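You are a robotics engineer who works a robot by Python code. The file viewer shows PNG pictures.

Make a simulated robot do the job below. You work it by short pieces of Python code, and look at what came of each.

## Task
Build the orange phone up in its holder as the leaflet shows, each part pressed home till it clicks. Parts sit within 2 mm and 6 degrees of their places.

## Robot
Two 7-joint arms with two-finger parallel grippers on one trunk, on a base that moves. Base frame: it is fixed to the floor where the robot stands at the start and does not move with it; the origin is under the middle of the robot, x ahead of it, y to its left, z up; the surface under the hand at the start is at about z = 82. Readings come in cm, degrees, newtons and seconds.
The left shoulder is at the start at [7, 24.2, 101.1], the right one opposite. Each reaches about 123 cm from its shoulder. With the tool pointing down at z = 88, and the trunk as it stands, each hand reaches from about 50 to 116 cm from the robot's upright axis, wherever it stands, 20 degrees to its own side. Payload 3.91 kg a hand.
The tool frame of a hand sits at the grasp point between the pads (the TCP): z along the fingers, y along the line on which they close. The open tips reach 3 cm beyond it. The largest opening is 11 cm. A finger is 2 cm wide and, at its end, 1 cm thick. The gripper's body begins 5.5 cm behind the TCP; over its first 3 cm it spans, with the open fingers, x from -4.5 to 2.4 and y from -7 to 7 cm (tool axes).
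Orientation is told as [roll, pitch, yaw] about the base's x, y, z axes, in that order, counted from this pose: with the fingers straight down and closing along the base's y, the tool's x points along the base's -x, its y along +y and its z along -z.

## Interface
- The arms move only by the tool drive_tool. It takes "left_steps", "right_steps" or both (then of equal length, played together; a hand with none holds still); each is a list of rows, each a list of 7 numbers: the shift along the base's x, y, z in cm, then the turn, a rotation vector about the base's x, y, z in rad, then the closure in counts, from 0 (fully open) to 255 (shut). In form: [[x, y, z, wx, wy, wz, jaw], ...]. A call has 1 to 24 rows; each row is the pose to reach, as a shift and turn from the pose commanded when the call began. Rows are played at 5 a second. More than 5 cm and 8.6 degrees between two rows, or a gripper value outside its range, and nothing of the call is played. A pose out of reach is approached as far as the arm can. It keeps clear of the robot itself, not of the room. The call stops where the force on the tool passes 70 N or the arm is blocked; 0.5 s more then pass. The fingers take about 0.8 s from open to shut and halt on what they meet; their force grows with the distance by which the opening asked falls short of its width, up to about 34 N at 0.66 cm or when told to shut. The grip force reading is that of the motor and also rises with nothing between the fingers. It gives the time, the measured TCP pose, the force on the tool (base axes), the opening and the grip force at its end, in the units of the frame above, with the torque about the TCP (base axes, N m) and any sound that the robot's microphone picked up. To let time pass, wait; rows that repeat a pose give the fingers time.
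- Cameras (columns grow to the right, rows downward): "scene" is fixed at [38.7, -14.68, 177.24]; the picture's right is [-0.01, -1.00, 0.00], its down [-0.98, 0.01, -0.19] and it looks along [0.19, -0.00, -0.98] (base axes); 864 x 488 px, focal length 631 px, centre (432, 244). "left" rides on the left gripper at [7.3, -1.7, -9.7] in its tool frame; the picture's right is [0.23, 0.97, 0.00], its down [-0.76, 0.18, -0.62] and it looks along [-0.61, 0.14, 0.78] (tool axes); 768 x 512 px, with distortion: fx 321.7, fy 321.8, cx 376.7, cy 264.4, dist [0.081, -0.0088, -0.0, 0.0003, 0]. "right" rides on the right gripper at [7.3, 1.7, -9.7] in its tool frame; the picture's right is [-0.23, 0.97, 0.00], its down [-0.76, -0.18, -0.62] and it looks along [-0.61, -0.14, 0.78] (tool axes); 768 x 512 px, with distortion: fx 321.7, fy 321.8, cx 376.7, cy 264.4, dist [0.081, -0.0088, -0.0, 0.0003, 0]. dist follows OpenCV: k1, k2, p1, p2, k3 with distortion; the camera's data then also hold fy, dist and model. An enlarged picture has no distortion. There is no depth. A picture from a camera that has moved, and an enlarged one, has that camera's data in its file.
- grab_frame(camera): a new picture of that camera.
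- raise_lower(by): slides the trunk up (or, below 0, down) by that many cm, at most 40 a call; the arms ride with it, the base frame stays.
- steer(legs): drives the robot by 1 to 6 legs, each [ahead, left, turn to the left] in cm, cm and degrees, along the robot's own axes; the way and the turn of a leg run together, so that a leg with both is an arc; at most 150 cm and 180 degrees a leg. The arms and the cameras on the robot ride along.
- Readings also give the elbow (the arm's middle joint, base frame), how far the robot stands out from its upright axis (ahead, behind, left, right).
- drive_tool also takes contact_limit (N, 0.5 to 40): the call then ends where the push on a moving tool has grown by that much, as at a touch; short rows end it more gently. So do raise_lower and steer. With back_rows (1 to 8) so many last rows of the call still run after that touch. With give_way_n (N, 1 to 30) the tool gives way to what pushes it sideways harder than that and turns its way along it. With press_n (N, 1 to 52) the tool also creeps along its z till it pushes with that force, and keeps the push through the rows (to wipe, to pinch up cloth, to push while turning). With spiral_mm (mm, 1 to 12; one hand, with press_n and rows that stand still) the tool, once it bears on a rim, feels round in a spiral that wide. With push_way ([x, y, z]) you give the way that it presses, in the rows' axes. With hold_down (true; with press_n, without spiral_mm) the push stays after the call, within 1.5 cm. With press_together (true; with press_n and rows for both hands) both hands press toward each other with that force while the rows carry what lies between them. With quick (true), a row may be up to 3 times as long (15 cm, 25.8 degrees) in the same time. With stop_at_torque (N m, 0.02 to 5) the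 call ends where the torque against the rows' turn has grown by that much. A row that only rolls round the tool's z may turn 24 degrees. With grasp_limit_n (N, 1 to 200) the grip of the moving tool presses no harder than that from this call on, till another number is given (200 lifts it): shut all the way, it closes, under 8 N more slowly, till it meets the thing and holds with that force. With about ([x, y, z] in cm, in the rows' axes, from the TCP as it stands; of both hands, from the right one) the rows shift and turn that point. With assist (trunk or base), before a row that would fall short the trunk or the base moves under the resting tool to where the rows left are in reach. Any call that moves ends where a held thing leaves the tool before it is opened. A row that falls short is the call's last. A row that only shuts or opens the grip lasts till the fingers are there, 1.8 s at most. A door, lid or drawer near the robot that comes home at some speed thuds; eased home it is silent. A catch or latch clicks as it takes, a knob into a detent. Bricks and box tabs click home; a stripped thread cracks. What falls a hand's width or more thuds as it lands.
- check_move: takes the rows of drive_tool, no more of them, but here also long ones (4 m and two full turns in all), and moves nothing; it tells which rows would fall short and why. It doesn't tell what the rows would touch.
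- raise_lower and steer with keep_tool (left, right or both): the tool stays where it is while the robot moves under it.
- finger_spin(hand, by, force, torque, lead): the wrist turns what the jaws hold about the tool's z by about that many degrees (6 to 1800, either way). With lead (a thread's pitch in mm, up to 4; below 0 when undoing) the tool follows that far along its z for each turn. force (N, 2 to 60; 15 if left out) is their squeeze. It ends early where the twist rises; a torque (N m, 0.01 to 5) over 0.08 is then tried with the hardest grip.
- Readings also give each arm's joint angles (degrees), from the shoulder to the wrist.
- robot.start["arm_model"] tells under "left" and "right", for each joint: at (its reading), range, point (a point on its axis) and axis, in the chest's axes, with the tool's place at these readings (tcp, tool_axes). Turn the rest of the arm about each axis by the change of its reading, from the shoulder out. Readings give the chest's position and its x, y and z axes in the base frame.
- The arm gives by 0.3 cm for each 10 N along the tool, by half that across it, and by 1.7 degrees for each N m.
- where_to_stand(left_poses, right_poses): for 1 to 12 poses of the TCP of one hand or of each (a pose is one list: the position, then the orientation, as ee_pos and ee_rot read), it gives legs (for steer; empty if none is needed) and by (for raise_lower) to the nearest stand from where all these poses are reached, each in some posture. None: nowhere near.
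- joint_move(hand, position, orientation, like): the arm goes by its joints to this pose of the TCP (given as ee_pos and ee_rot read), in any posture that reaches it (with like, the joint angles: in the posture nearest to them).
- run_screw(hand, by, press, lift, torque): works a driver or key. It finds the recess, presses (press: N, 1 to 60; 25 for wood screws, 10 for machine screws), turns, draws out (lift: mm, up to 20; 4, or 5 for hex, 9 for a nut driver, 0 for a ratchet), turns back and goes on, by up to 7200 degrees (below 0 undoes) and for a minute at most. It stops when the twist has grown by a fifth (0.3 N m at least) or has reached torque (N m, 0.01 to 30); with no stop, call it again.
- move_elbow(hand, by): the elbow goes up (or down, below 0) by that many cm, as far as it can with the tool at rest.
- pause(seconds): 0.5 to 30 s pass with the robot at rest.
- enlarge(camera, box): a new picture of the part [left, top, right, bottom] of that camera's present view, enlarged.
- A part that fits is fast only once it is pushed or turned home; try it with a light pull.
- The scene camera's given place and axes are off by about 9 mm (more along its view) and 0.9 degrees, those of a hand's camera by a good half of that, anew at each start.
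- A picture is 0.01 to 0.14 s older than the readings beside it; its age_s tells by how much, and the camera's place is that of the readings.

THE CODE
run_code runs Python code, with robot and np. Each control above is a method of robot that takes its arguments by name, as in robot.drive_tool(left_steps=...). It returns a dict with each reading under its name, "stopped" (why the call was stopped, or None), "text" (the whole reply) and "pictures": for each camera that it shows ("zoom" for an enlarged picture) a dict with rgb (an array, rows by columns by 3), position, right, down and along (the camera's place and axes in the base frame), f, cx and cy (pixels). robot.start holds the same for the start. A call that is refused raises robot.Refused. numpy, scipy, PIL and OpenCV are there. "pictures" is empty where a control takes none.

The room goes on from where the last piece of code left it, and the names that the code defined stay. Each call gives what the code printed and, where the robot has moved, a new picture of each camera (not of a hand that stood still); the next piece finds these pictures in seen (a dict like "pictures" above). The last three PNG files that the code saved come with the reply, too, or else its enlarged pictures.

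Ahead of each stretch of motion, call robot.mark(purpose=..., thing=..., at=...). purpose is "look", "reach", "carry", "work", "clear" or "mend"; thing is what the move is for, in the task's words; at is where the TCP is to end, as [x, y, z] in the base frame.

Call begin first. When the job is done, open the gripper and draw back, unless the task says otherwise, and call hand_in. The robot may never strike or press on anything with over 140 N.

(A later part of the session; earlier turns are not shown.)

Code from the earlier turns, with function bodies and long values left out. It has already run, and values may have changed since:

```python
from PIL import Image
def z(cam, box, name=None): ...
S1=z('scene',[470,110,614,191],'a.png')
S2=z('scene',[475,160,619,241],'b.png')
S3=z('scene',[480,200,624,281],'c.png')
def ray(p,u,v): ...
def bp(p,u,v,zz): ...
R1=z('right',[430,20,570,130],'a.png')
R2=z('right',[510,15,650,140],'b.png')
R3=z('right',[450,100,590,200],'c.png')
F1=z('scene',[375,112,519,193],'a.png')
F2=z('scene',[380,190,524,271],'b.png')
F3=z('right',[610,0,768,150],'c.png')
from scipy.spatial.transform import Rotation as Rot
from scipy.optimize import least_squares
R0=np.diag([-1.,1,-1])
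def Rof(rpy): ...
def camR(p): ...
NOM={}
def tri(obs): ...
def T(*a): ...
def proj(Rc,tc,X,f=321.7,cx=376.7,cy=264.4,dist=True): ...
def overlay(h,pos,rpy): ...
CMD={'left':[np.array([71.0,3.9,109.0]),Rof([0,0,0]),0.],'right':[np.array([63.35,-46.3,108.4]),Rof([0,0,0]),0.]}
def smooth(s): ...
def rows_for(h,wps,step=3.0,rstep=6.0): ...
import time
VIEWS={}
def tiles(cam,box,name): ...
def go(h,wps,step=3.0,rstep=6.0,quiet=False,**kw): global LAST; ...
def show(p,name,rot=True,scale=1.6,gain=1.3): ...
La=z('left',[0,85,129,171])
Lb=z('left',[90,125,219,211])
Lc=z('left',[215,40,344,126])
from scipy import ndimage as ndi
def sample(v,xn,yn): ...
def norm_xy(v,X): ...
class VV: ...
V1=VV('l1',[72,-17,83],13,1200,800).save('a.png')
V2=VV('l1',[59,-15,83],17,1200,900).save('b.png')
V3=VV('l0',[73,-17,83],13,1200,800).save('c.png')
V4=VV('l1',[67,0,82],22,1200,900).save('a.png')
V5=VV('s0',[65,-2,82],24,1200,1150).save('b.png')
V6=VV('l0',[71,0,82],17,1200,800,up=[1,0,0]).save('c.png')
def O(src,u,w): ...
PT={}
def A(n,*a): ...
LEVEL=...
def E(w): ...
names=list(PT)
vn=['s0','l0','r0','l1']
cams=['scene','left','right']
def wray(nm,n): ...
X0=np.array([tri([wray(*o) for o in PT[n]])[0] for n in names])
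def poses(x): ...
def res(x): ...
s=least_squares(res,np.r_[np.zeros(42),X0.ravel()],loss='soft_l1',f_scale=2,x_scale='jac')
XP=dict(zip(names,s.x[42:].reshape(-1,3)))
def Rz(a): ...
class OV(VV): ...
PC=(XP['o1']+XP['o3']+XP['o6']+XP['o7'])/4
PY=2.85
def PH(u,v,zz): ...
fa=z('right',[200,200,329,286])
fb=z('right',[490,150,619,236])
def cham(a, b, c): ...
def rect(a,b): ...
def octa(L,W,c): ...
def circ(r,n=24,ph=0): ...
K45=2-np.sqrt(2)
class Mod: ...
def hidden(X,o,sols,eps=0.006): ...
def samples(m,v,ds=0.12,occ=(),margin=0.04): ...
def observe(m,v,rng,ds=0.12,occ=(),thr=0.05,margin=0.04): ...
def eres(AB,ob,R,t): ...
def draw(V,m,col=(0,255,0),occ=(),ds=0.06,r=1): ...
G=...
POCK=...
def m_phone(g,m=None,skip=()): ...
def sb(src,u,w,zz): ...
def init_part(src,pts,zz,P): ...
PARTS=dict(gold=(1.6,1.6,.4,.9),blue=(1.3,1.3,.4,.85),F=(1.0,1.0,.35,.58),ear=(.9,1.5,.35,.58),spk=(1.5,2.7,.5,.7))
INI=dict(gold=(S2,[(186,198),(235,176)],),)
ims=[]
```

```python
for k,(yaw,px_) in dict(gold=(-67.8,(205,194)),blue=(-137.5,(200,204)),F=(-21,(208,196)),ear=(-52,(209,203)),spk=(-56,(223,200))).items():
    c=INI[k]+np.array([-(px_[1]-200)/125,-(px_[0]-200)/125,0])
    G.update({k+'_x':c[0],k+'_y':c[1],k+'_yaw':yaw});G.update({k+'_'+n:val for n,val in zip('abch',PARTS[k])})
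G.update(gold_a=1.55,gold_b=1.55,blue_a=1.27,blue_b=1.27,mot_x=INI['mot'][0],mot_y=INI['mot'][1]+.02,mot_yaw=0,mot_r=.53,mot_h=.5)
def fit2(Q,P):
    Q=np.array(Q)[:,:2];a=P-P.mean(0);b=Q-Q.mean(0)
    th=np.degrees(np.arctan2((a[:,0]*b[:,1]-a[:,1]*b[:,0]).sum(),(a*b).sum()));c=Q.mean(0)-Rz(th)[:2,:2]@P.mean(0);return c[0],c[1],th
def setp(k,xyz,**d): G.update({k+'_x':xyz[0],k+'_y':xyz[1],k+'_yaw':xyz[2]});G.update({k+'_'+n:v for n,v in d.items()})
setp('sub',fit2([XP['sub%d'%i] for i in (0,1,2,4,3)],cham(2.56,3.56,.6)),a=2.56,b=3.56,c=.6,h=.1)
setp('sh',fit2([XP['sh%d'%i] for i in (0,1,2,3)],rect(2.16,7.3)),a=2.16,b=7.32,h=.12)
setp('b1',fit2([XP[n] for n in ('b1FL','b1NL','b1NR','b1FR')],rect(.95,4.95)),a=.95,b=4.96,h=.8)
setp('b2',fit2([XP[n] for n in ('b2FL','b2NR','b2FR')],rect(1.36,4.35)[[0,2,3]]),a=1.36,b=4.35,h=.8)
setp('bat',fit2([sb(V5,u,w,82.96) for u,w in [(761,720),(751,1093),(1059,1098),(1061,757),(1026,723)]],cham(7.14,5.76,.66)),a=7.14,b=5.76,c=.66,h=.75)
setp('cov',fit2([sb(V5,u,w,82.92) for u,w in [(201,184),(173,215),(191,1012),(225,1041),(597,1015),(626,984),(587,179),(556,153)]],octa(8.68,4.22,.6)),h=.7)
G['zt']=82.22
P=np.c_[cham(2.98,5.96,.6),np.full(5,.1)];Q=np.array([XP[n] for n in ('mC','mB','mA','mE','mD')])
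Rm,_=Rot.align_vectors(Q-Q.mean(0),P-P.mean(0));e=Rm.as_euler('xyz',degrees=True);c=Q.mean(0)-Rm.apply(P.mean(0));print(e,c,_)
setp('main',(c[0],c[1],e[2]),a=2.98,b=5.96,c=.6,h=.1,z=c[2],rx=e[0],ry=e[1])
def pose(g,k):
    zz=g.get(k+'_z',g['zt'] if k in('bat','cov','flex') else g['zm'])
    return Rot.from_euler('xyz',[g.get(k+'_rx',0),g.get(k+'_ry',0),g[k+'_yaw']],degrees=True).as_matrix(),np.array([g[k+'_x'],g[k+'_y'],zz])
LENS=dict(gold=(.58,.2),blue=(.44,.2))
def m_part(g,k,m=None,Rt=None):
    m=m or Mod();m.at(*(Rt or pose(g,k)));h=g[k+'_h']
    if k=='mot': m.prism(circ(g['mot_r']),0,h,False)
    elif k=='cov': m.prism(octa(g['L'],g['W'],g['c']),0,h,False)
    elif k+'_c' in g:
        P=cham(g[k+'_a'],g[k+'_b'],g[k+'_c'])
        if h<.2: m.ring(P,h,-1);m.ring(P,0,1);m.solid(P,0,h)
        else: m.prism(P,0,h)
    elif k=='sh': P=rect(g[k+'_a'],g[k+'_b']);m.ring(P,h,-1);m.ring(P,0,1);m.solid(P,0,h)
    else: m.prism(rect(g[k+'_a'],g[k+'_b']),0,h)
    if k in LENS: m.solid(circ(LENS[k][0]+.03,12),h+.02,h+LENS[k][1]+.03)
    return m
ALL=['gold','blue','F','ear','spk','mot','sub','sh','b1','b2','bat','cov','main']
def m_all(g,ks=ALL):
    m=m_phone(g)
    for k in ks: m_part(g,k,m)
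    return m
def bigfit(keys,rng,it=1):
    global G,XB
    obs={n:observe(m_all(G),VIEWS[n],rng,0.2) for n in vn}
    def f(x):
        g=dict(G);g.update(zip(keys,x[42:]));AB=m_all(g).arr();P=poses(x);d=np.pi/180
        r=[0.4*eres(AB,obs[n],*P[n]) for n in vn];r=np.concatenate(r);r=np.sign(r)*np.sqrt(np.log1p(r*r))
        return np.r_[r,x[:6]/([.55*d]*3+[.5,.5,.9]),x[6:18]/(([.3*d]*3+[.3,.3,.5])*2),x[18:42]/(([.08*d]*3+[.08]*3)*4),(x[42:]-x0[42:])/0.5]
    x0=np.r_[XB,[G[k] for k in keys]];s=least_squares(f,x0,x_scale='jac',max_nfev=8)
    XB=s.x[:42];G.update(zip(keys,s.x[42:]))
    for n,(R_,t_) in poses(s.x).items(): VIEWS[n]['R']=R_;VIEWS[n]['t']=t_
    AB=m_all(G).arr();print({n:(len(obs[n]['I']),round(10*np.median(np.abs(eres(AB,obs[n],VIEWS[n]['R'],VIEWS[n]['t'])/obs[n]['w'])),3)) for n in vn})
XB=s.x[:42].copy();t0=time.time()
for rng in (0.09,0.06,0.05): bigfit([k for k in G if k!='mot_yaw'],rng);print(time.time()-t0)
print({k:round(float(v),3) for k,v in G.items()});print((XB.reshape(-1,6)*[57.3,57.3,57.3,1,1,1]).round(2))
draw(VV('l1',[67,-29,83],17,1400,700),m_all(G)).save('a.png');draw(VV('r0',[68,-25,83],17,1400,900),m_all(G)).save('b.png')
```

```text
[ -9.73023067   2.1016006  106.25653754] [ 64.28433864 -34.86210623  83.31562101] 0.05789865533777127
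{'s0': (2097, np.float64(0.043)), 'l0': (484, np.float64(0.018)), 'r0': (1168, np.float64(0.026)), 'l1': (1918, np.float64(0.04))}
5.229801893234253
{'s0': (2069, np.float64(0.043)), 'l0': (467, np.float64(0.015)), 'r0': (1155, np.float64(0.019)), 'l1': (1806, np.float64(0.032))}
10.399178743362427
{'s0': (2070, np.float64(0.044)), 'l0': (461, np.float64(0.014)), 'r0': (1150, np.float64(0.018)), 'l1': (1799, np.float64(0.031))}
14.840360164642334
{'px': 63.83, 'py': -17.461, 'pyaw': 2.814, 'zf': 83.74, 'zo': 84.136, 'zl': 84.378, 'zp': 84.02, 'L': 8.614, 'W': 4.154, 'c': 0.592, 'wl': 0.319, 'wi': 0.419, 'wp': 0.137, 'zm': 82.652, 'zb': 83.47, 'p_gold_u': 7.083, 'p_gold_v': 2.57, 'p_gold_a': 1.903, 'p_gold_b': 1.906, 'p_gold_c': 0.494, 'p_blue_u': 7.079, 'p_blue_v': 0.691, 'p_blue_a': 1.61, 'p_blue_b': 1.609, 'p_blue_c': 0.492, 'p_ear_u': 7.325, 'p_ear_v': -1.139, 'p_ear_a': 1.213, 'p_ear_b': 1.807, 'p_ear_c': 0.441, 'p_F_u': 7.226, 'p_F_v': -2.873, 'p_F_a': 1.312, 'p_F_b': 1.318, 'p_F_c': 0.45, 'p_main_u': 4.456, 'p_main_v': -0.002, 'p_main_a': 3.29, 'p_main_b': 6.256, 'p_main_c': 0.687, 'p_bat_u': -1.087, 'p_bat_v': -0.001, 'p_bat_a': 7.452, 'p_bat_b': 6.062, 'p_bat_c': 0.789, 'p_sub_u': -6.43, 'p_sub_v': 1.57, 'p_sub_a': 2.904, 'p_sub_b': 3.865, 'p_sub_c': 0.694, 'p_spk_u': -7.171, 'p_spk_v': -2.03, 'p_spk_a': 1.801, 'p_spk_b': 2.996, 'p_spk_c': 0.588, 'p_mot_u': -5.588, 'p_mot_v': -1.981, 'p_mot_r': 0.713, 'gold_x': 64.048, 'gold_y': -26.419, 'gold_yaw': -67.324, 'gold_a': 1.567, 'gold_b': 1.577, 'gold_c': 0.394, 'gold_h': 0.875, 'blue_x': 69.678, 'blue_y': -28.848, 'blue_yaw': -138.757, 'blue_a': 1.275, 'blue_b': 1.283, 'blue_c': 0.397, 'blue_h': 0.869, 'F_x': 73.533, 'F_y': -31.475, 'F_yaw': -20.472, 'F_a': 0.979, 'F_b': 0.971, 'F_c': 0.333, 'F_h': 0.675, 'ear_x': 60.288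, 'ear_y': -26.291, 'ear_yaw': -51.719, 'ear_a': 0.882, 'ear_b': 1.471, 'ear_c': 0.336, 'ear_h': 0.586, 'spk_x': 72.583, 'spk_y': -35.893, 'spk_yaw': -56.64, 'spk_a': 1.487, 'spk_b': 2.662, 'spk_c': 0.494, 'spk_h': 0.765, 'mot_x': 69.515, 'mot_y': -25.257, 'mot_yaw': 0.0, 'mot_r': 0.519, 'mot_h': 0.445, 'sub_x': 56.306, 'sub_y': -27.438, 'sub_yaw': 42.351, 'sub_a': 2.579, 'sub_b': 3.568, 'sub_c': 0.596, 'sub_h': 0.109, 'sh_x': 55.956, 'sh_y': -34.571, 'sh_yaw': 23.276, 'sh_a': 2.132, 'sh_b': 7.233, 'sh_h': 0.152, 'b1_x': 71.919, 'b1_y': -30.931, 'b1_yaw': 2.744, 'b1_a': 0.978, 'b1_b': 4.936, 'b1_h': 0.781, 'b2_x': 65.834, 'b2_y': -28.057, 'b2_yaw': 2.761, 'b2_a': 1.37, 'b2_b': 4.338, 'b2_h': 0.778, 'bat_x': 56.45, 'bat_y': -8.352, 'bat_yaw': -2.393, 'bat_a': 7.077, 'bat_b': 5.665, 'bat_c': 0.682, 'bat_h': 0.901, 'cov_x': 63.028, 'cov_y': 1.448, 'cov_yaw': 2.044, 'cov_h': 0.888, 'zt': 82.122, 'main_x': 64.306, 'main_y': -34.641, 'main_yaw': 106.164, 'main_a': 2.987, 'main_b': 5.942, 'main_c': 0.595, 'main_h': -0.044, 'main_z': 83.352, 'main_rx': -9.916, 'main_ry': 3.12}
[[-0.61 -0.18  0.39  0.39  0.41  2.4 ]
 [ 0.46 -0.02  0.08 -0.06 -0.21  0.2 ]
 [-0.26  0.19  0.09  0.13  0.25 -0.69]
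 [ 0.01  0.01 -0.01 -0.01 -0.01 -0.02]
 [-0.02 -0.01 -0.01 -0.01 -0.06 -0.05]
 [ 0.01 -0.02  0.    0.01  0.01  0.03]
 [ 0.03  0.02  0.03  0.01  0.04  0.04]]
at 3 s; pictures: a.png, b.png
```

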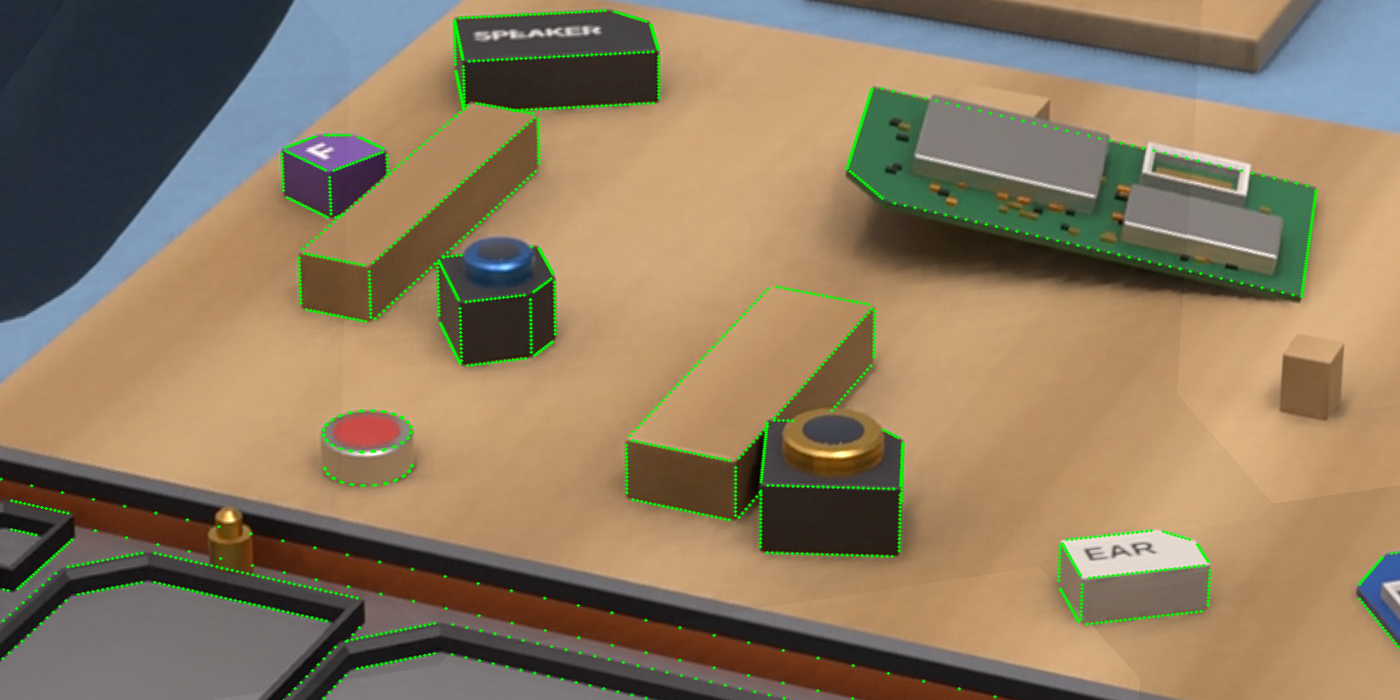

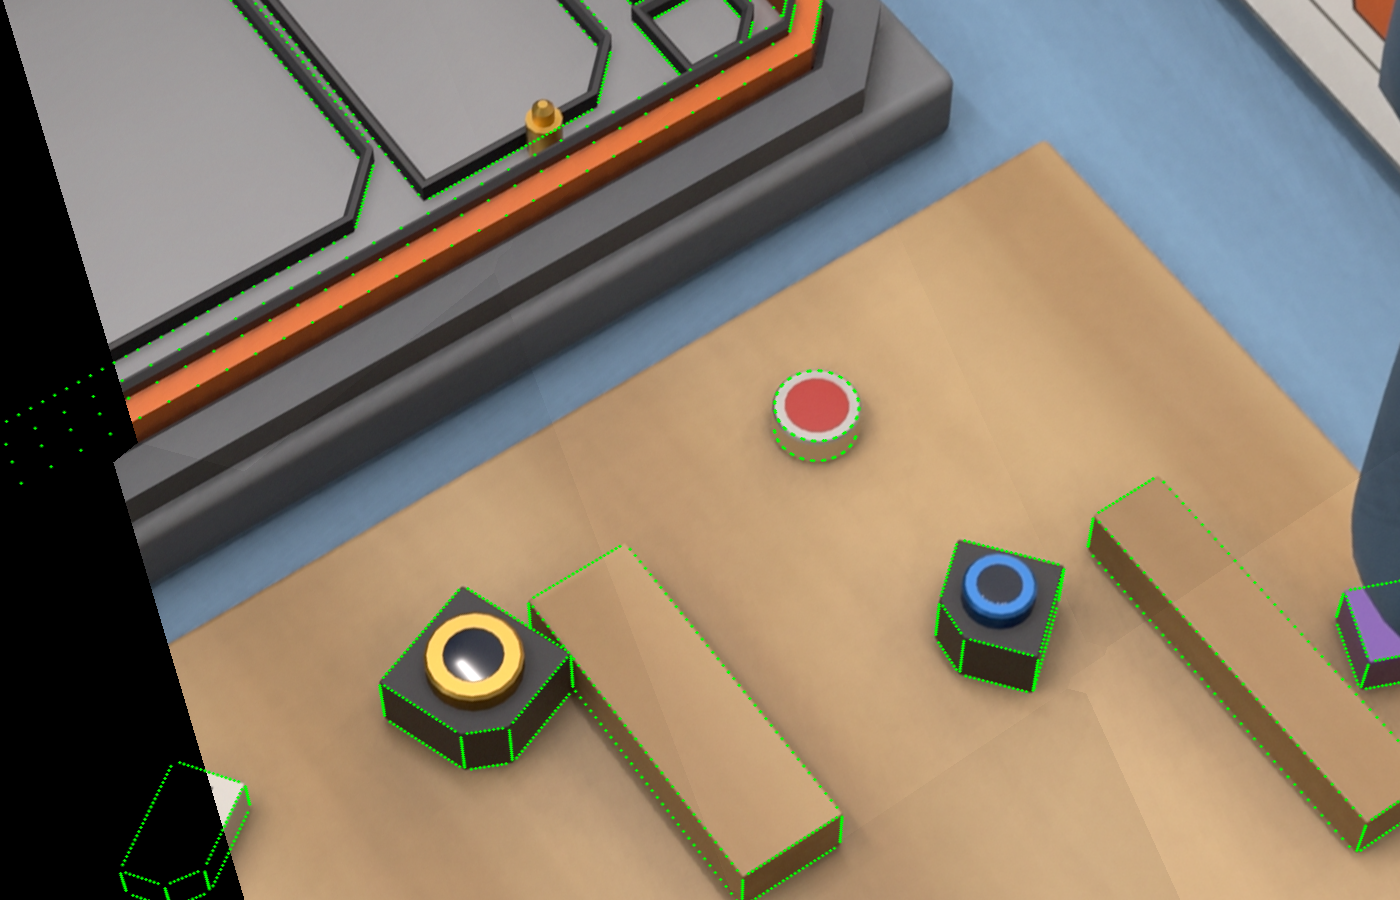

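```python
G['main_z']-=0.164;G['main_h']=0.12;G['sub_h']=0.12
kk=1.01;cc_=np.array([62,-15,112.])
for k in list(G):
    if k.endswith('yaw') or k.endswith('_rx') or k.endswith('_ry') or k in('main_h','sub_h'): continue
    if k.endswith('_x') or k=='px': G[k]=cc_[0]+(G[k]-cc_[0])*kk
    elif k.endswith('_y') or k=='py': G[k]=cc_[1]+(G[k]-cc_[1])*kk
    elif k[0]=='z' or k.endswith('_z'): G[k]=cc_[2]+(G[k]-cc_[2])*kk
    else: G[k]*=kk
for i,n in enumerate(vn):
    dt=(VIEWS[n]['t']-cc_)*(kk-1);VIEWS[n]['t']=VIEWS[n]['t']+dt;XB[18+6*i+3:18+6*i+6]+=dt
G['L']=8.7
for rng in (0.06,0.04): bigfit([k for k in G if k not in('mot_yaw','L','main_h','sub_h')],rng)
print({k:round(float(v),3) for k,v in G.items()});print((XB.reshape(-1,6)*[57.3,57.3,57.3,1,1,1]).round(2))
vf=tiles('right',[190,150,640,345],'rf')
def cam_nom(h):
    s_=1 if h=='right' else -1
    return NOM[h][0].copy(),np.array([7.3,1.7*s_,-9.7])
vf['R'],vf['t']=cam_nom('right')
def m_fing(gap,o,r=0.08,hw=1.0,tp=0.0):
    m=Mod()
    for s_ in(1,-1):
        y=s_*gap/2
        for a,b,out in (([-hw+.2,y+s_*r,3-r],[hw-.2,y+s_*r,3-r],[0,-s_,1]),([-hw+r-.2*tp,y+s_*r,2.8],[-hw+r-3*tp,y+s_*r,0],[-1,-s_,0]),([hw-r,y+s_*.12,3-r],[hw-r,y+s_*.3,3-r],[1,0,1])):
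            a=np.array(a,float);b=np.array(b,float);n=np.cross(b-a,o-a);n/=np.linalg.norm(n);n*=np.sign(n@out);m.seg(a+r*n,b+r*n)
    return m
Fa=VV(vf,[0,5.6,2],4.5,700,700,up=[0,0,-1],gain=2);Fb=VV(vf,[0,-5.6,2],4.5,700,700,up=[0,0,-1],gain=2)
Image.fromarray(np.hstack([draw(V,m_fing(10.99,vf['t'])).im for V in(Fa,Fb)])).save('a.png')
```

```text
{'s0': (2087, np.float64(0.045)), 'l0': (464, np.float64(0.015)), 'r0': (1159, np.float64(0.02)), 'l1': (1818, np.float64(0.034))}
{'s0': (2086, np.float64(0.045)), 'l0': (463, np.float64(0.014)), 'r0': (1154, np.float64(0.019)), 'l1': (1811, np.float64(0.033))}
{'px': 63.817, 'py': -17.565, 'pyaw': 2.812, 'zf': 83.681, 'zo': 84.08, 'zl': 84.324, 'zp': 83.963, 'L': 8.7, 'W': 4.195, 'c': 0.598, 'wl': 0.322, 'wi': 0.423, 'wp': 0.138, 'zm': 82.582, 'zb': 83.185, 'p_gold_u': 7.153, 'p_gold_v': 2.596, 'p_gold_a': 1.922, 'p_gold_b': 1.926, 'p_gold_c': 0.498, 'p_blue_u': 7.149, 'p_blue_v': 0.698, 'p_blue_a': 1.625, 'p_blue_b': 1.625, 'p_blue_c': 0.497, 'p_ear_u': 7.398, 'p_ear_v': -1.15, 'p_ear_a': 1.225, 'p_ear_b': 1.825, 'p_ear_c': 0.445, 'p_F_u': 7.298, 'p_F_v': -2.902, 'p_F_a': 1.325, 'p_F_b': 1.331, 'p_F_c': 0.454, 'p_main_u': 4.5, 'p_main_v': -0.002, 'p_main_a': 3.323, 'p_main_b': 6.319, 'p_main_c': 0.694, 'p_bat_u': -1.098, 'p_bat_v': -0.001, 'p_bat_a': 7.526, 'p_bat_b': 6.123, 'p_bat_c': 0.796, 'p_sub_u': -6.494, 'p_sub_v': 1.587, 'p_sub_a': 2.932, 'p_sub_b': 3.905, 'p_sub_c': 0.701, 'p_spk_u': -7.243, 'p_spk_v': -2.05, 'p_spk_a': 1.82, 'p_spk_b': 3.025, 'p_spk_c': 0.593, 'p_mot_u': -5.643, 'p_mot_v': -2.0, 'p_mot_r': 0.72, 'gold_x': 64.038, 'gold_y': -26.612, 'gold_yaw': -67.298, 'gold_a': 1.583, 'gold_b': 1.593, 'gold_c': 0.398, 'gold_h': 0.883, 'blue_x': 69.724, 'blue_y': -29.067, 'blue_yaw': -138.86, 'blue_a': 1.287, 'blue_b':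 1.297, 'blue_c': 0.401, 'blue_h': 0.877, 'F_x': 73.618, 'F_y': -31.719, 'F_yaw': -20.27, 'F_a': 0.988, 'F_b': 0.98, 'F_c': 0.336, 'F_h': 0.683, 'ear_x': 60.239, 'ear_y': -26.483, 'ear_yaw': -51.638, 'ear_a': 0.893, 'ear_b': 1.484, 'ear_c': 0.341, 'ear_h': 0.593, 'spk_x': 72.657, 'spk_y': -36.181, 'spk_yaw': -56.658, 'spk_a': 1.502, 'spk_b': 2.688, 'spk_c': 0.503, 'spk_h': 0.774, 'mot_x': 69.559, 'mot_y': -25.438, 'mot_yaw': 0.0, 'mot_r': 0.525, 'mot_h': 0.449, 'sub_x': 56.217, 'sub_y': -27.637, 'sub_yaw': 42.335, 'sub_a': 2.6, 'sub_b': 3.597, 'sub_c': 0.6, 'sub_h': 0.12, 'sh_x': 55.865, 'sh_y': -34.842, 'sh_yaw': 23.267, 'sh_a': 2.152, 'sh_b': 7.304, 'sh_h': 0.157, 'b1_x': 71.987, 'b1_y': -31.17, 'b1_yaw': 2.753, 'b1_a': 0.987, 'b1_b': 4.986, 'b1_h': 0.789, 'b2_x': 65.841, 'b2_y': -28.268, 'b2_yaw': 2.767, 'b2_a': 1.383, 'b2_b': 4.383, 'b2_h': 0.785, 'bat_x': 56.365, 'bat_y': -8.369, 'bat_yaw': -2.403, 'bat_a': 7.147, 'bat_b': 5.718, 'bat_c': 0.69, 'bat_h': 0.914, 'cov_x': 63.011, 'cov_y': 1.529, 'cov_yaw': 2.048, 'cov_h': 0.898, 'zt': 82.04, 'main_x': 64.32, 'main_y': -34.914, 'main_yaw': 106.243, 'main_a': 2.98, 'main_b': 5.993, 'main_c': 0.601, 'main_h': 0.12, 'main_z': 83.16, 'main_rx': -9.914, 'main_ry': 2.707}
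[[-0.56 -0.18  0.39  0.47  0.59  1.55]
 [ 0.43 -0.02  0.08  0.05 -0.07 -0.08]
 [-0.25  0.2   0.08 -0.23  0.43 -0.91]
 [ 0.01  0.01 -0.01 -0.01 -0.01 -0.01]
 [-0.02 -0.03 -0.01  0.04 -0.06 -0.08]
 [ 0.01 -0.02  0.    0.01 -0.02  0.04]
 [ 0.04  0.04  0.03 -0.03  0.09  0.05]]
at 3 s; pictures: a.png
```

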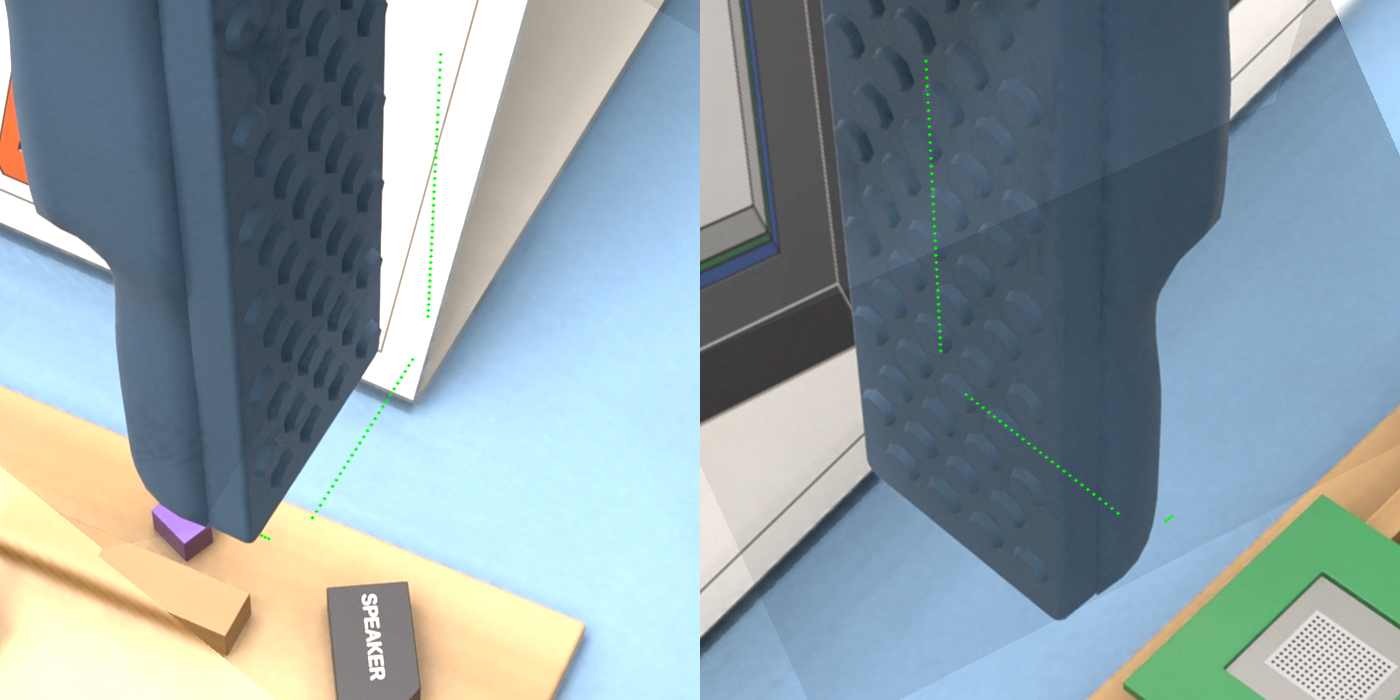

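```python
ob=[([1,5.495,3],Fa.n(253,546)),([-1,5.495,3],Fa.n(379,351)),([1,-5.495,3],Fb.n(359,622)),([-1,-5.495,3],Fb.n(167,467))]
Rn,tn=cam_nom('right');Rb=Rn@E(XB[12:15]);print('BA mount',NOM['right'][1]+Rn@XB[15:18])
def f(x):
    R=Rb@E(x[:3]);r=[]
    for X,o in ob: Y=(np.array(X)-x[3:])@R;r.extend((Y[:2]/Y[2]-o)*1990/2)
    return np.r_[r,x[:3]/np.radians(.15)]
s=least_squares(f,np.r_[0,0,0,tn]);print(s.x[:3]*57.3,s.x[3:],s.fun.round(1))
vf['R']=Rb@E(s.x[:3]);vf['t']=s.x[3:].copy();x=np.r_[s.x,1.0,0.]
for rng in (.1,.04):
    o=observe(m_fing(10.99,vf['t'],.06,x[6],x[7]),vf,rng,.05)
    def f(x):
        r=0.3*eres(m_fing(10.99,x[3:6],.06,x[6],x[7]).arr(),o,Rb@E(x[:3]),x[3:6]);return np.r_[np.sign(r)*np.sqrt(np.log1p(r*r)),x[:3]/np.radians(.2)]
    s=least_squares(f,x,x_scale='jac');x=s.x;vf['R']=Rb@E(x[:3]);vf['t']=x[3:6].copy();print(x[:3]*57.3,x[3:],np.std(s.fun))
HE=[vf['R'].copy(),vf['t'].copy()];FHW,FTP=x[6],x[7]
Fa=VV(vf,[0,5.6,2],4.5,700,700,up=[0,0,-1],gain=2);Fb=VV(vf,[0,-5.6,2],4.5,700,700,up=[0,0,-1],gain=2)
Image.fromarray(np.hstack([draw(V,m_fing(10.99,vf['t'],.06,FHW,FTP)).im for V in(Fa,Fb)])).save('a.png')
def toolpose(v):
    Rt=v['R']@HE[0].T;return Rt,v['t']-Rt@HE[1]
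def rpy(R): return Rot.from_matrix(R@R0.T).as_euler('xyz',degrees=True)
Rt,tt=toolpose(VIEWS['r0']);print(tt,rpy(Rt))
```

```text
BA mount [  7.66968944   1.54202465 -10.67102194]
[-0.1082883  0.0267107  0.1193887] [  7.67264888   1.15028194 -10.4190399 ] [-0.3 -2.8 -0.5  3.5 -0.4 -2.5  1.3  2.2 -0.7  0.2  0.8]
[0.01961327 0.0564791  0.09026551] [ 7.64654500e+00  1.12966503e+00 -1.04632174e+01  9.73380177e-01
  7.18193049e-03] 0.26929149758347315
[0.01509995 0.0368274  0.0836594 ] [ 7.64732621e+00  1.13605480e+00 -1.04624566e+01  9.74531095e-01
  5.03543094e-03] 0.10532838257855051
[ 63.38693588 -45.91892194 108.64949712] [-0.07226327 -0.01672178  0.0460723 ]
at 3 s; pictures: a.png
```

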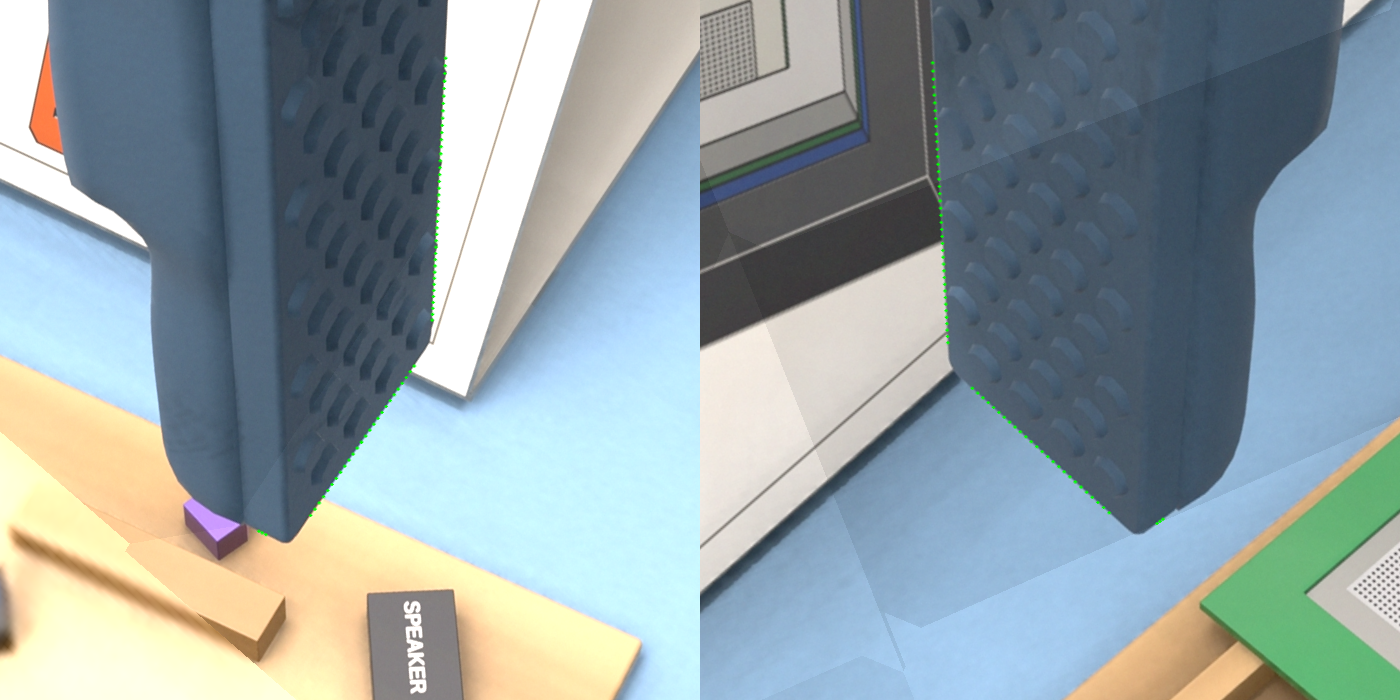

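```python
OFF=tt-CMD['right'][0]; ROFF=np.eye(3); print(OFF)
def jaw(gap): return float(np.clip(255*(1-gap/11.0),0,255))
def Ryaw(a): return Rof([0,0,a])
def tcp_of(tip,R): return np.array(tip,float)-3*R[:,2]-OFF
def ramp(t,a,b): return float(np.clip((t-a)/(b-a),0,1))
def ease(t,e=0.25):
    t=float(np.clip(t,0,1));v=1/(1-e)
    return v*t*t/(2*e) if t<e else (1-v*(1-t)**2/(2*e) if t>1-e else v*(t-e/2))
def arc_rows(tip,R,jw=None,up0=0.,up1=0.,vmax=2.6,rwin=(0,1),jwin=(0.1,0.8),nmin=3):
    p0,Ra,j0=CMD['right'];p1=tcp_of(tip,R);Rb_=ROFF.T@R;jw=j0 if jw is None else jw
    rv=Rot.from_matrix(Rb_@Ra.T).as_rotvec()
    if abs(rpy(Rb_)[2]-rpy(Ra)[2])>180: rv=rv*(1-2*np.pi/np.linalg.norm(rv))
    U=np.array([0,0,1.]);C=[p0,p0+U*up0*.7,p0+U*up0*1.3,p1+U*up1*1.3,p1+U*up1*.7,p1]
    from math import comb
    q=np.linspace(0,1,400)[:,None];B=sum(comb(5,i)*q**i*(1-q)**(5-i)*C[i] for i in range(6));sl=np.r_[0,np.cumsum(np.linalg.norm(np.diff(B,axis=0),axis=1))]
    n=int(max(nmin,np.ceil(sl[-1]*1.5/vmax),np.ceil(np.degrees(np.linalg.norm(rv))/0.85/8.4/(rwin[1]-rwin[0]))));rows=[]
    for i in range(1,n+1):
        t=i/n;d=smooth(t)*sl[-1];p=np.array([np.interp(d,sl,B[:,k]) for k in range(3)])
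        rows.append([float(x) for x in [*(p-p0),*(rv*ease(ramp(t,*rwin),.15)),j0+(jw-j0)*ramp(t,*jwin)]])
    return rows
SKIP=('left','trunk','robot x','stands out','chest','right_elbow')
def say(r): print(' | '.join(l for l in r['text'].split('\n') if not l.startswith(SKIP)).replace('right_',''))
def play(rows,**kw):
    global LAST
    p0,Ra,j0=CMD['right'];base=np.zeros(3);Rb_=np.eye(3)
    for i in range(0,len(rows),24):
        ch=[[float(x) for x in [*(np.array(w[:3])-base),*Rot.from_matrix(E(w[3:6])@Rb_.T).as_rotvec(),w[6]]] for w in rows[i:i+24]]
        r=robot.drive_tool(right_steps=ch,**kw);w=rows[i:i+24][-1];base=np.array(w[:3]);Rb_=E(w[3:6]);LAST=r
        CMD['right']=[p0+base,Rb_@Ra,w[6]]
        if r['stopped'] or 'press_n' in kw:
            CMD['right'][0]=np.array(r['right_ee_pos']);break
    say(r);return r
def hand_solids(Rt,tt,gap):
    m=Mod().at(Rt,tt)
    for s_ in(1,-1):
        m.solid(rect(2.0,1.0)+[0,s_*(gap/2+.5)],0,3);m.solid(rect(2.1,1.7)+[0,s_*(gap/2+.85)],-6,.9)
    m.solid(rect(7.2,17)+[-1,0],-8,-5.3);return m.sol
PRESENT=list(ALL);PLACED=[]
def m_static(g=None,but=()):
    g=g or G;m=m_phone(g,skip=PLACED)
    for k in PRESENT:
        if k not in but: m_part(g,k,m)
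    return m
def register(v,occ=(),rngs=(.25,.12,.06,.03),but=(),sig=(.3,.3),ds=.15):
    m=m_static(but=but);AB=m.arr();Ri,ti=v['R'].copy(),v['t'].copy();x=np.zeros(6)
    for rng in rngs:
        o=observe(m,v,rng,ds,occ,margin=.05+rng);k=0.4*min(1,.03/rng)
        def f(x):
            r=k*eres(AB,o,E(x[:3])@Ri,ti+x[3:]);return np.r_[np.sign(r)*np.sqrt(np.log1p(r*r)),x[:3]/np.radians(sig[0]*(.2 if rng>.1 else 1)),x[3:]/sig[1]]
        x=least_squares(f,x,x_scale=[.01]*3+[.1]*3).x;v['R']=E(x[:3])@Ri;v['t']=ti+x[3:]
    e=np.abs(eres(AB,o,v['R'],v['t'])/o['w']);print(' reg',v['cam'],len(e),'/',o['tot'],'med mm %.3f'%(10*np.median(e)),(x[:3]*57.3).round(2),x[3:].round(2))
NV=0;HELD=None;LOG=[]
def held_solids(Rt,tt):
    return [] if HELD is None else m_part(G,HELD[0],Rt=(Rt@HELD[1],tt+Rt@HELD[2])).sol
def look(box=(190,30,570,330),left=True,but=(),upd=True):
    global NV,VR,VL,OFF,ROFF,TIP,RT
    NV+=1;v=tiles('right',list(box),'r%d'%(NV+1));VR=v;gap=LAST['right_finger_gap']
    Rr=camR(v['full'])@NOM['right'][0].T;tr=v['full']['position']-Rr@np.array([7.3,1.7,-9.7]);v['tool_read']=(Rr,tr)
    v['R']=Rr@HE[0];v['t']=tr+OFFR+Rr@HE[1]
    register(v,hand_solids(*toolpose(v),gap)+held_solids(*toolpose(v)),but=but)
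    RT,tt=toolpose(v);TIP=tt+3*RT[:,2]
    print(' tip',TIP.round(3),'rpy',rpy(RT).round(2),'| vs cmd',(tt-CMD['right'][0]).round(3),(Rot.from_matrix(RT@CMD['right'][1].T).as_rotvec()*57.3).round(2),'| vs cam read',(tt-tr).round(3),'| vs ee',(tt-LAST['right_ee_pos']).round(3))
    LOG.append((tt,RT,CMD['right'][0].copy(),CMD['right'][1].copy(),tr,Rr));OFFR[:]=0.6*OFFR+0.4*(tt-tr)
    if upd: OFF=tt-CMD['right'][0];ROFF=RT@CMD['right'][1].T
    if left: lookL(TIP,hand_solids(RT,tt,gap)+held_solids(RT,tt),but)
VL=VIEWS['l1'];OFFR=OFF.copy()
def lookL(c,occ=(),but=(),half=(115,75)):
    global VL,NV
    u,w=proj(VL['R'],VL['t'],c)[0];prev=VL;NV+=1
    VL=tiles('left',[max(0,u-half[0]),max(0,w-half[1]),u+half[0],w+half[1]],'l%d'%(NV+1));VL['R']=prev['R'].copy();VL['t']=prev['t'].copy()
    register(VL,occ,(.15,.08,.04),but,(.2,.05))
def Ppart(k,u,v,zz): R,t=pose(G,k);return t+R@np.array([u,v,zz])
Rg=Ryaw(G['gold_yaw']+90);tg=Ppart('gold',0,-.72,.66)
rows=arc_rows(tg+[0,0,1.2],Rg,jaw(2.15),0,5)
print(len(rows),robot.check_move(right_steps=rows)['text'])
robot.mark(purpose='reach',thing='gold camera',at=tcp_of(tg,Rg).round(1).tolist())
play(rows);look()
def views(c,m=None,span=6,name='a.png',fing=True):
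    global WR,WL
    WR=VV(VR,c,span,750,700);WL=VV(VL,c,span,750,700)
    for V in(WR,WL):
        Rt,tt=toolpose(VR);hs=hand_solids(Rt,tt,LAST['right_finger_gap'])
        if m is not None: draw(V,m,occ=hs,ds=.12)
        if fing:
            f_=Mod().at(Rt,tt)
            for s_ in(1,-1): f_.prism(rect(1.95,.3)+[0,s_*(LAST['right_finger_gap']/2+.15)],1,3)
            draw(V,f_,(255,0,0),ds=.15)
    Image.fromarray(np.hstack([WR.im,WL.im])).save(name)
views(tg+[0,0,.8],m_static())
```

```text
[0.03693588 0.38107806 0.24949712]
17 every row is in reach
time_s: 7.2 | ee_pos: [63.1, -27.45, 87.35] | ee_rot: [0.2, 0.1, 22.6] | wrist_force: [0.7, -0.1, 0.2] | ft_torque: [0.02, 0.0, 0.01] | finger_gap: 2.12 | finger_force: 0.0 | joint angles: [-39.8, 133.1, 34.8, 123.6, 111.3, -62.2, 32.6] | right joints allow a turn about the tool's z of: [150.0, -210.0]
 reg right 627 / 1549 med mm 0.038 [ 0.   -0.15 -0.03] [-0.1  -0.04  0.01]
 tip [ 63.175 -26.907  84.57 ] rpy [ 0.23 -0.05 22.72] | vs cmd [-0.16   0.352  0.377] [0.23 0.04 0.02] | vs cam read [-0.03   0.335  0.28 ] | vs ee [0.077 0.53  0.22 ]
 reg left 1768 / 2465 med mm 0.031 [-0.   -0.06  0.03] [-0.02  0.06 -0.08]
at 7 s; pictures: scene, right, a.png
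```

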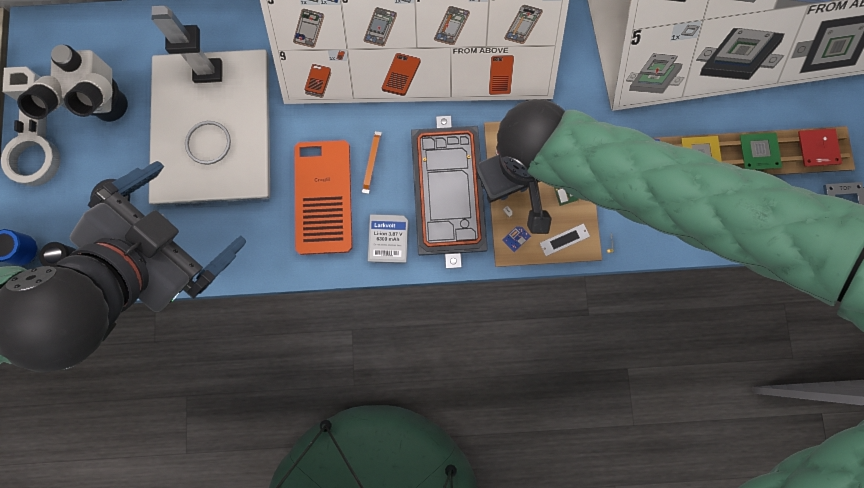

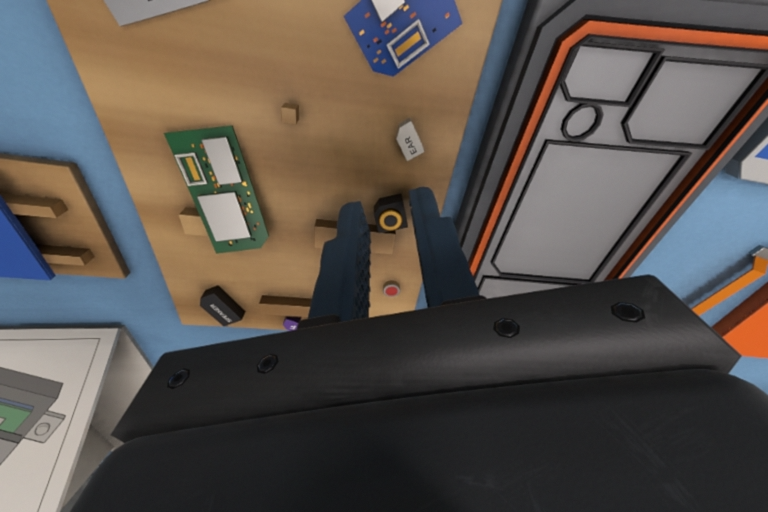

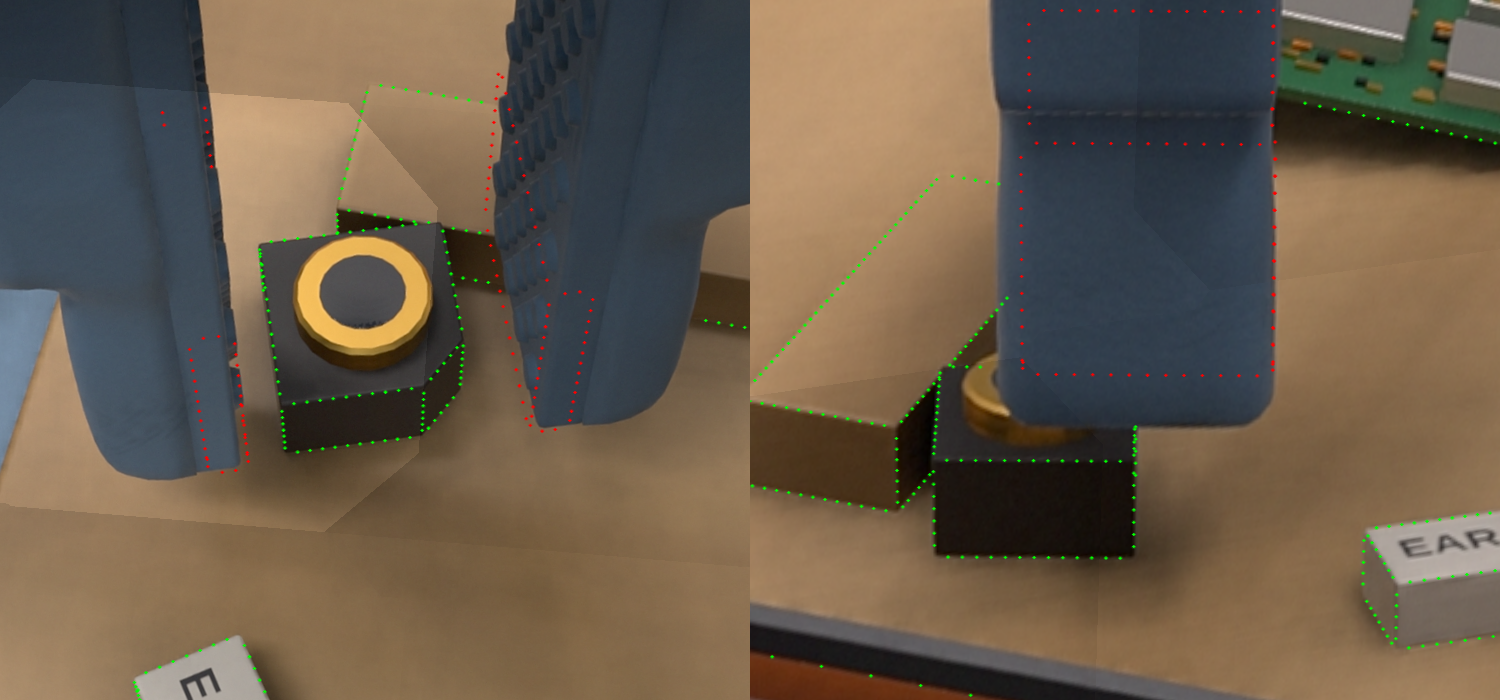

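```python
vf2=dict(VR);vf2['R'],vf2['t']=HE[0].copy(),HE[1].copy()
def m_f2(gap,o,r=.06,hw=1.0):
    m=Mod()
    E_=[([hw-r,gap/2+r,2.9],[hw-r,gap/2+r,2.45],[0,-1,0]),([hw-r,gap/2+.12,3-r],[hw-r,gap/2+.28,3-r],[1,0,1]),([hw-r,-gap/2-.12,3-r],[hw-r,-gap/2-.28,3-r],[1,0,1]),([hw-.1,-gap/2-r,3-r],[hw-.5,-gap/2-r,3-r],[0,1,1])]
    for a,b,out in E_:
        a=np.array(a,float);b=np.array(b,float);n=np.cross(b-a,o-a);n/=np.linalg.norm(n);n*=np.sign(n@out);m.seg(a+r*n,b+r*n)
    return m
x=np.r_[Rot.from_matrix(Rb.T@HE[0]).as_rotvec(),(HE[1]-[0,0,3])*1.011+[0,0,3],.985,.005,.12]
for rng in (.05,.03):
    for v in(vf,vf2): v['R']=Rb@E(x[:3]);v['t']=x[3:6].copy()
    o1=observe(m_fing(10.99+x[8],x[3:6],.06,x[6],x[7]),vf,rng,.05);o2=observe(m_f2(2.13+x[8],x[3:6],.06,x[6]),vf2,rng,.02)
    def f(x):
        r=0.3*np.r_[eres(m_fing(10.99+x[8],x[3:6],.06,x[6],x[7]).arr(),o1,Rb@E(x[:3]),x[3:6]),eres(m_f2(2.13+x[8],x[3:6],.06,x[6]).arr(),o2,Rb@E(x[:3]),x[3:6])]
        return np.r_[np.sign(r)*np.sqrt(np.log1p(r*r)),x[:3]/np.radians(.2)]
    s=least_squares(f,x,x_scale='jac');x=s.x;print(x[:3]*57.3,x[3:],np.std(s.fun),len(o2['I']))
HE=[Rb@E(x[:3]),x[3:6].copy()]
RT,tt=toolpose(VR);TIP=tt+3*RT[:,2];print(TIP,rpy(RT),tt-CMD['right'][0],tt-VR['tool_read'][1])
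OFF=tt-CMD['right'][0];ROFF=RT@CMD['right'][1].T;OFFR[:]=tt-VR['tool_read'][1]
def views(c,m=None,span=6,name='a.png',fing=True,gain=1.3):
    global WR,WL
    WR=VV(VR,c,span,750,700,gain=gain);WL=VV(VL,c,span,750,700,gain=gain);gap=LAST['right_finger_gap']
    for V in(WR,WL):
        Rt,tt=toolpose(VR);hs=hand_solids(Rt,tt,gap)
        if m is not None: draw(V,m,occ=hs,ds=.12)
        if fing:
            f_=Mod().at(Rt,tt)
            for s_ in(1,-1): f_.prism(rect(2,1)+[0,s_*(gap/2+.5)],1,3)
            draw(V,f_,(255,0,0),ds=.15)
    Image.fromarray(np.hstack([WR.im,WL.im])).save(name)
views(tg+[0,0,.8],m_static())
```

```text
[0.01453514 0.04302028 0.0842222 ] [ 7.73273497e+00  1.14677545e+00 -1.06113178e+01  9.84997553e-01
  5.10218016e-03  1.21935542e-01] 0.14477124136952815 58
[0.01449831 0.04307861 0.08292131] [ 7.73256893e+00  1.14681869e+00 -1.06111471e+01  9.84919553e-01
  5.06987968e-03  1.21837625e-01] 0.12751786208049734 58
[ 63.25760928 -26.8853236   84.42108413] [ 0.22784621 -0.0525603  22.7188858 ] [-0.07677883  0.37390599  0.22867576] [0.05319941 0.35692289 0.13080276]
at 7 s; pictures: a.png
```

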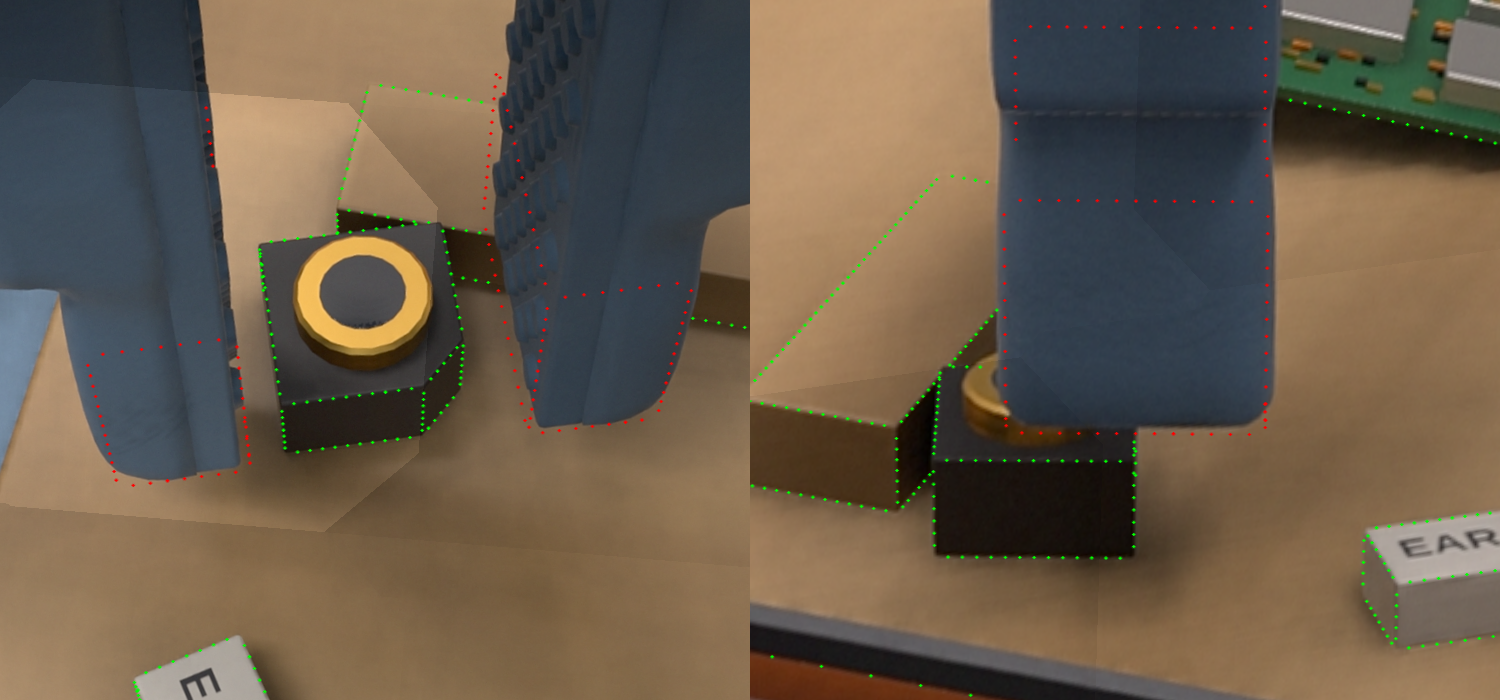

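```python
tg=Ppart('gold',0,-.72,.64)
play(arc_rows(tg,Rg,nmin=4));look();print('err',(TIP-tg).round(3));views(tg+[0.5,0,0],m_static())
```

```text
time_s: 8.4 | ee_pos: [63.43, -27.13, 86.15] | ee_rot: [-0.2, -0.2, 22.6] | wrist_force: [0.7, 0.3, 0.0] | ft_torque: [0.03, 0.0, 0.01] | finger_gap: 2.12 | finger_force: 0.1 | joint angles: [-40.7, 133.7, 34.3, 123.7, 109.8, -61.1, 33.6] | right joints allow a turn about the tool's z of: [140.0, -210.0]
 reg right 476 / 1399 med mm 0.038 [ 0.1  -0.11 -0.07] [-0.07  0.09 -0.1 ]
 tip [ 63.446 -26.842  83.185] rpy [-0.4  -0.21 22.73] | vs cmd [-0.023  0.437  0.192] [-0.06 -0.31  0.05] | vs cam read [0.008 0.458 0.052] | vs ee [-0.003  0.303  0.035]
 reg left 1662 / 2298 med mm 0.034 [ 0.01 -0.01 -0.02] [0.   0.01 0.01]
err [ 0.072  0.048 -0.037]
at 8 s; pictures: scene, right, a.png
```

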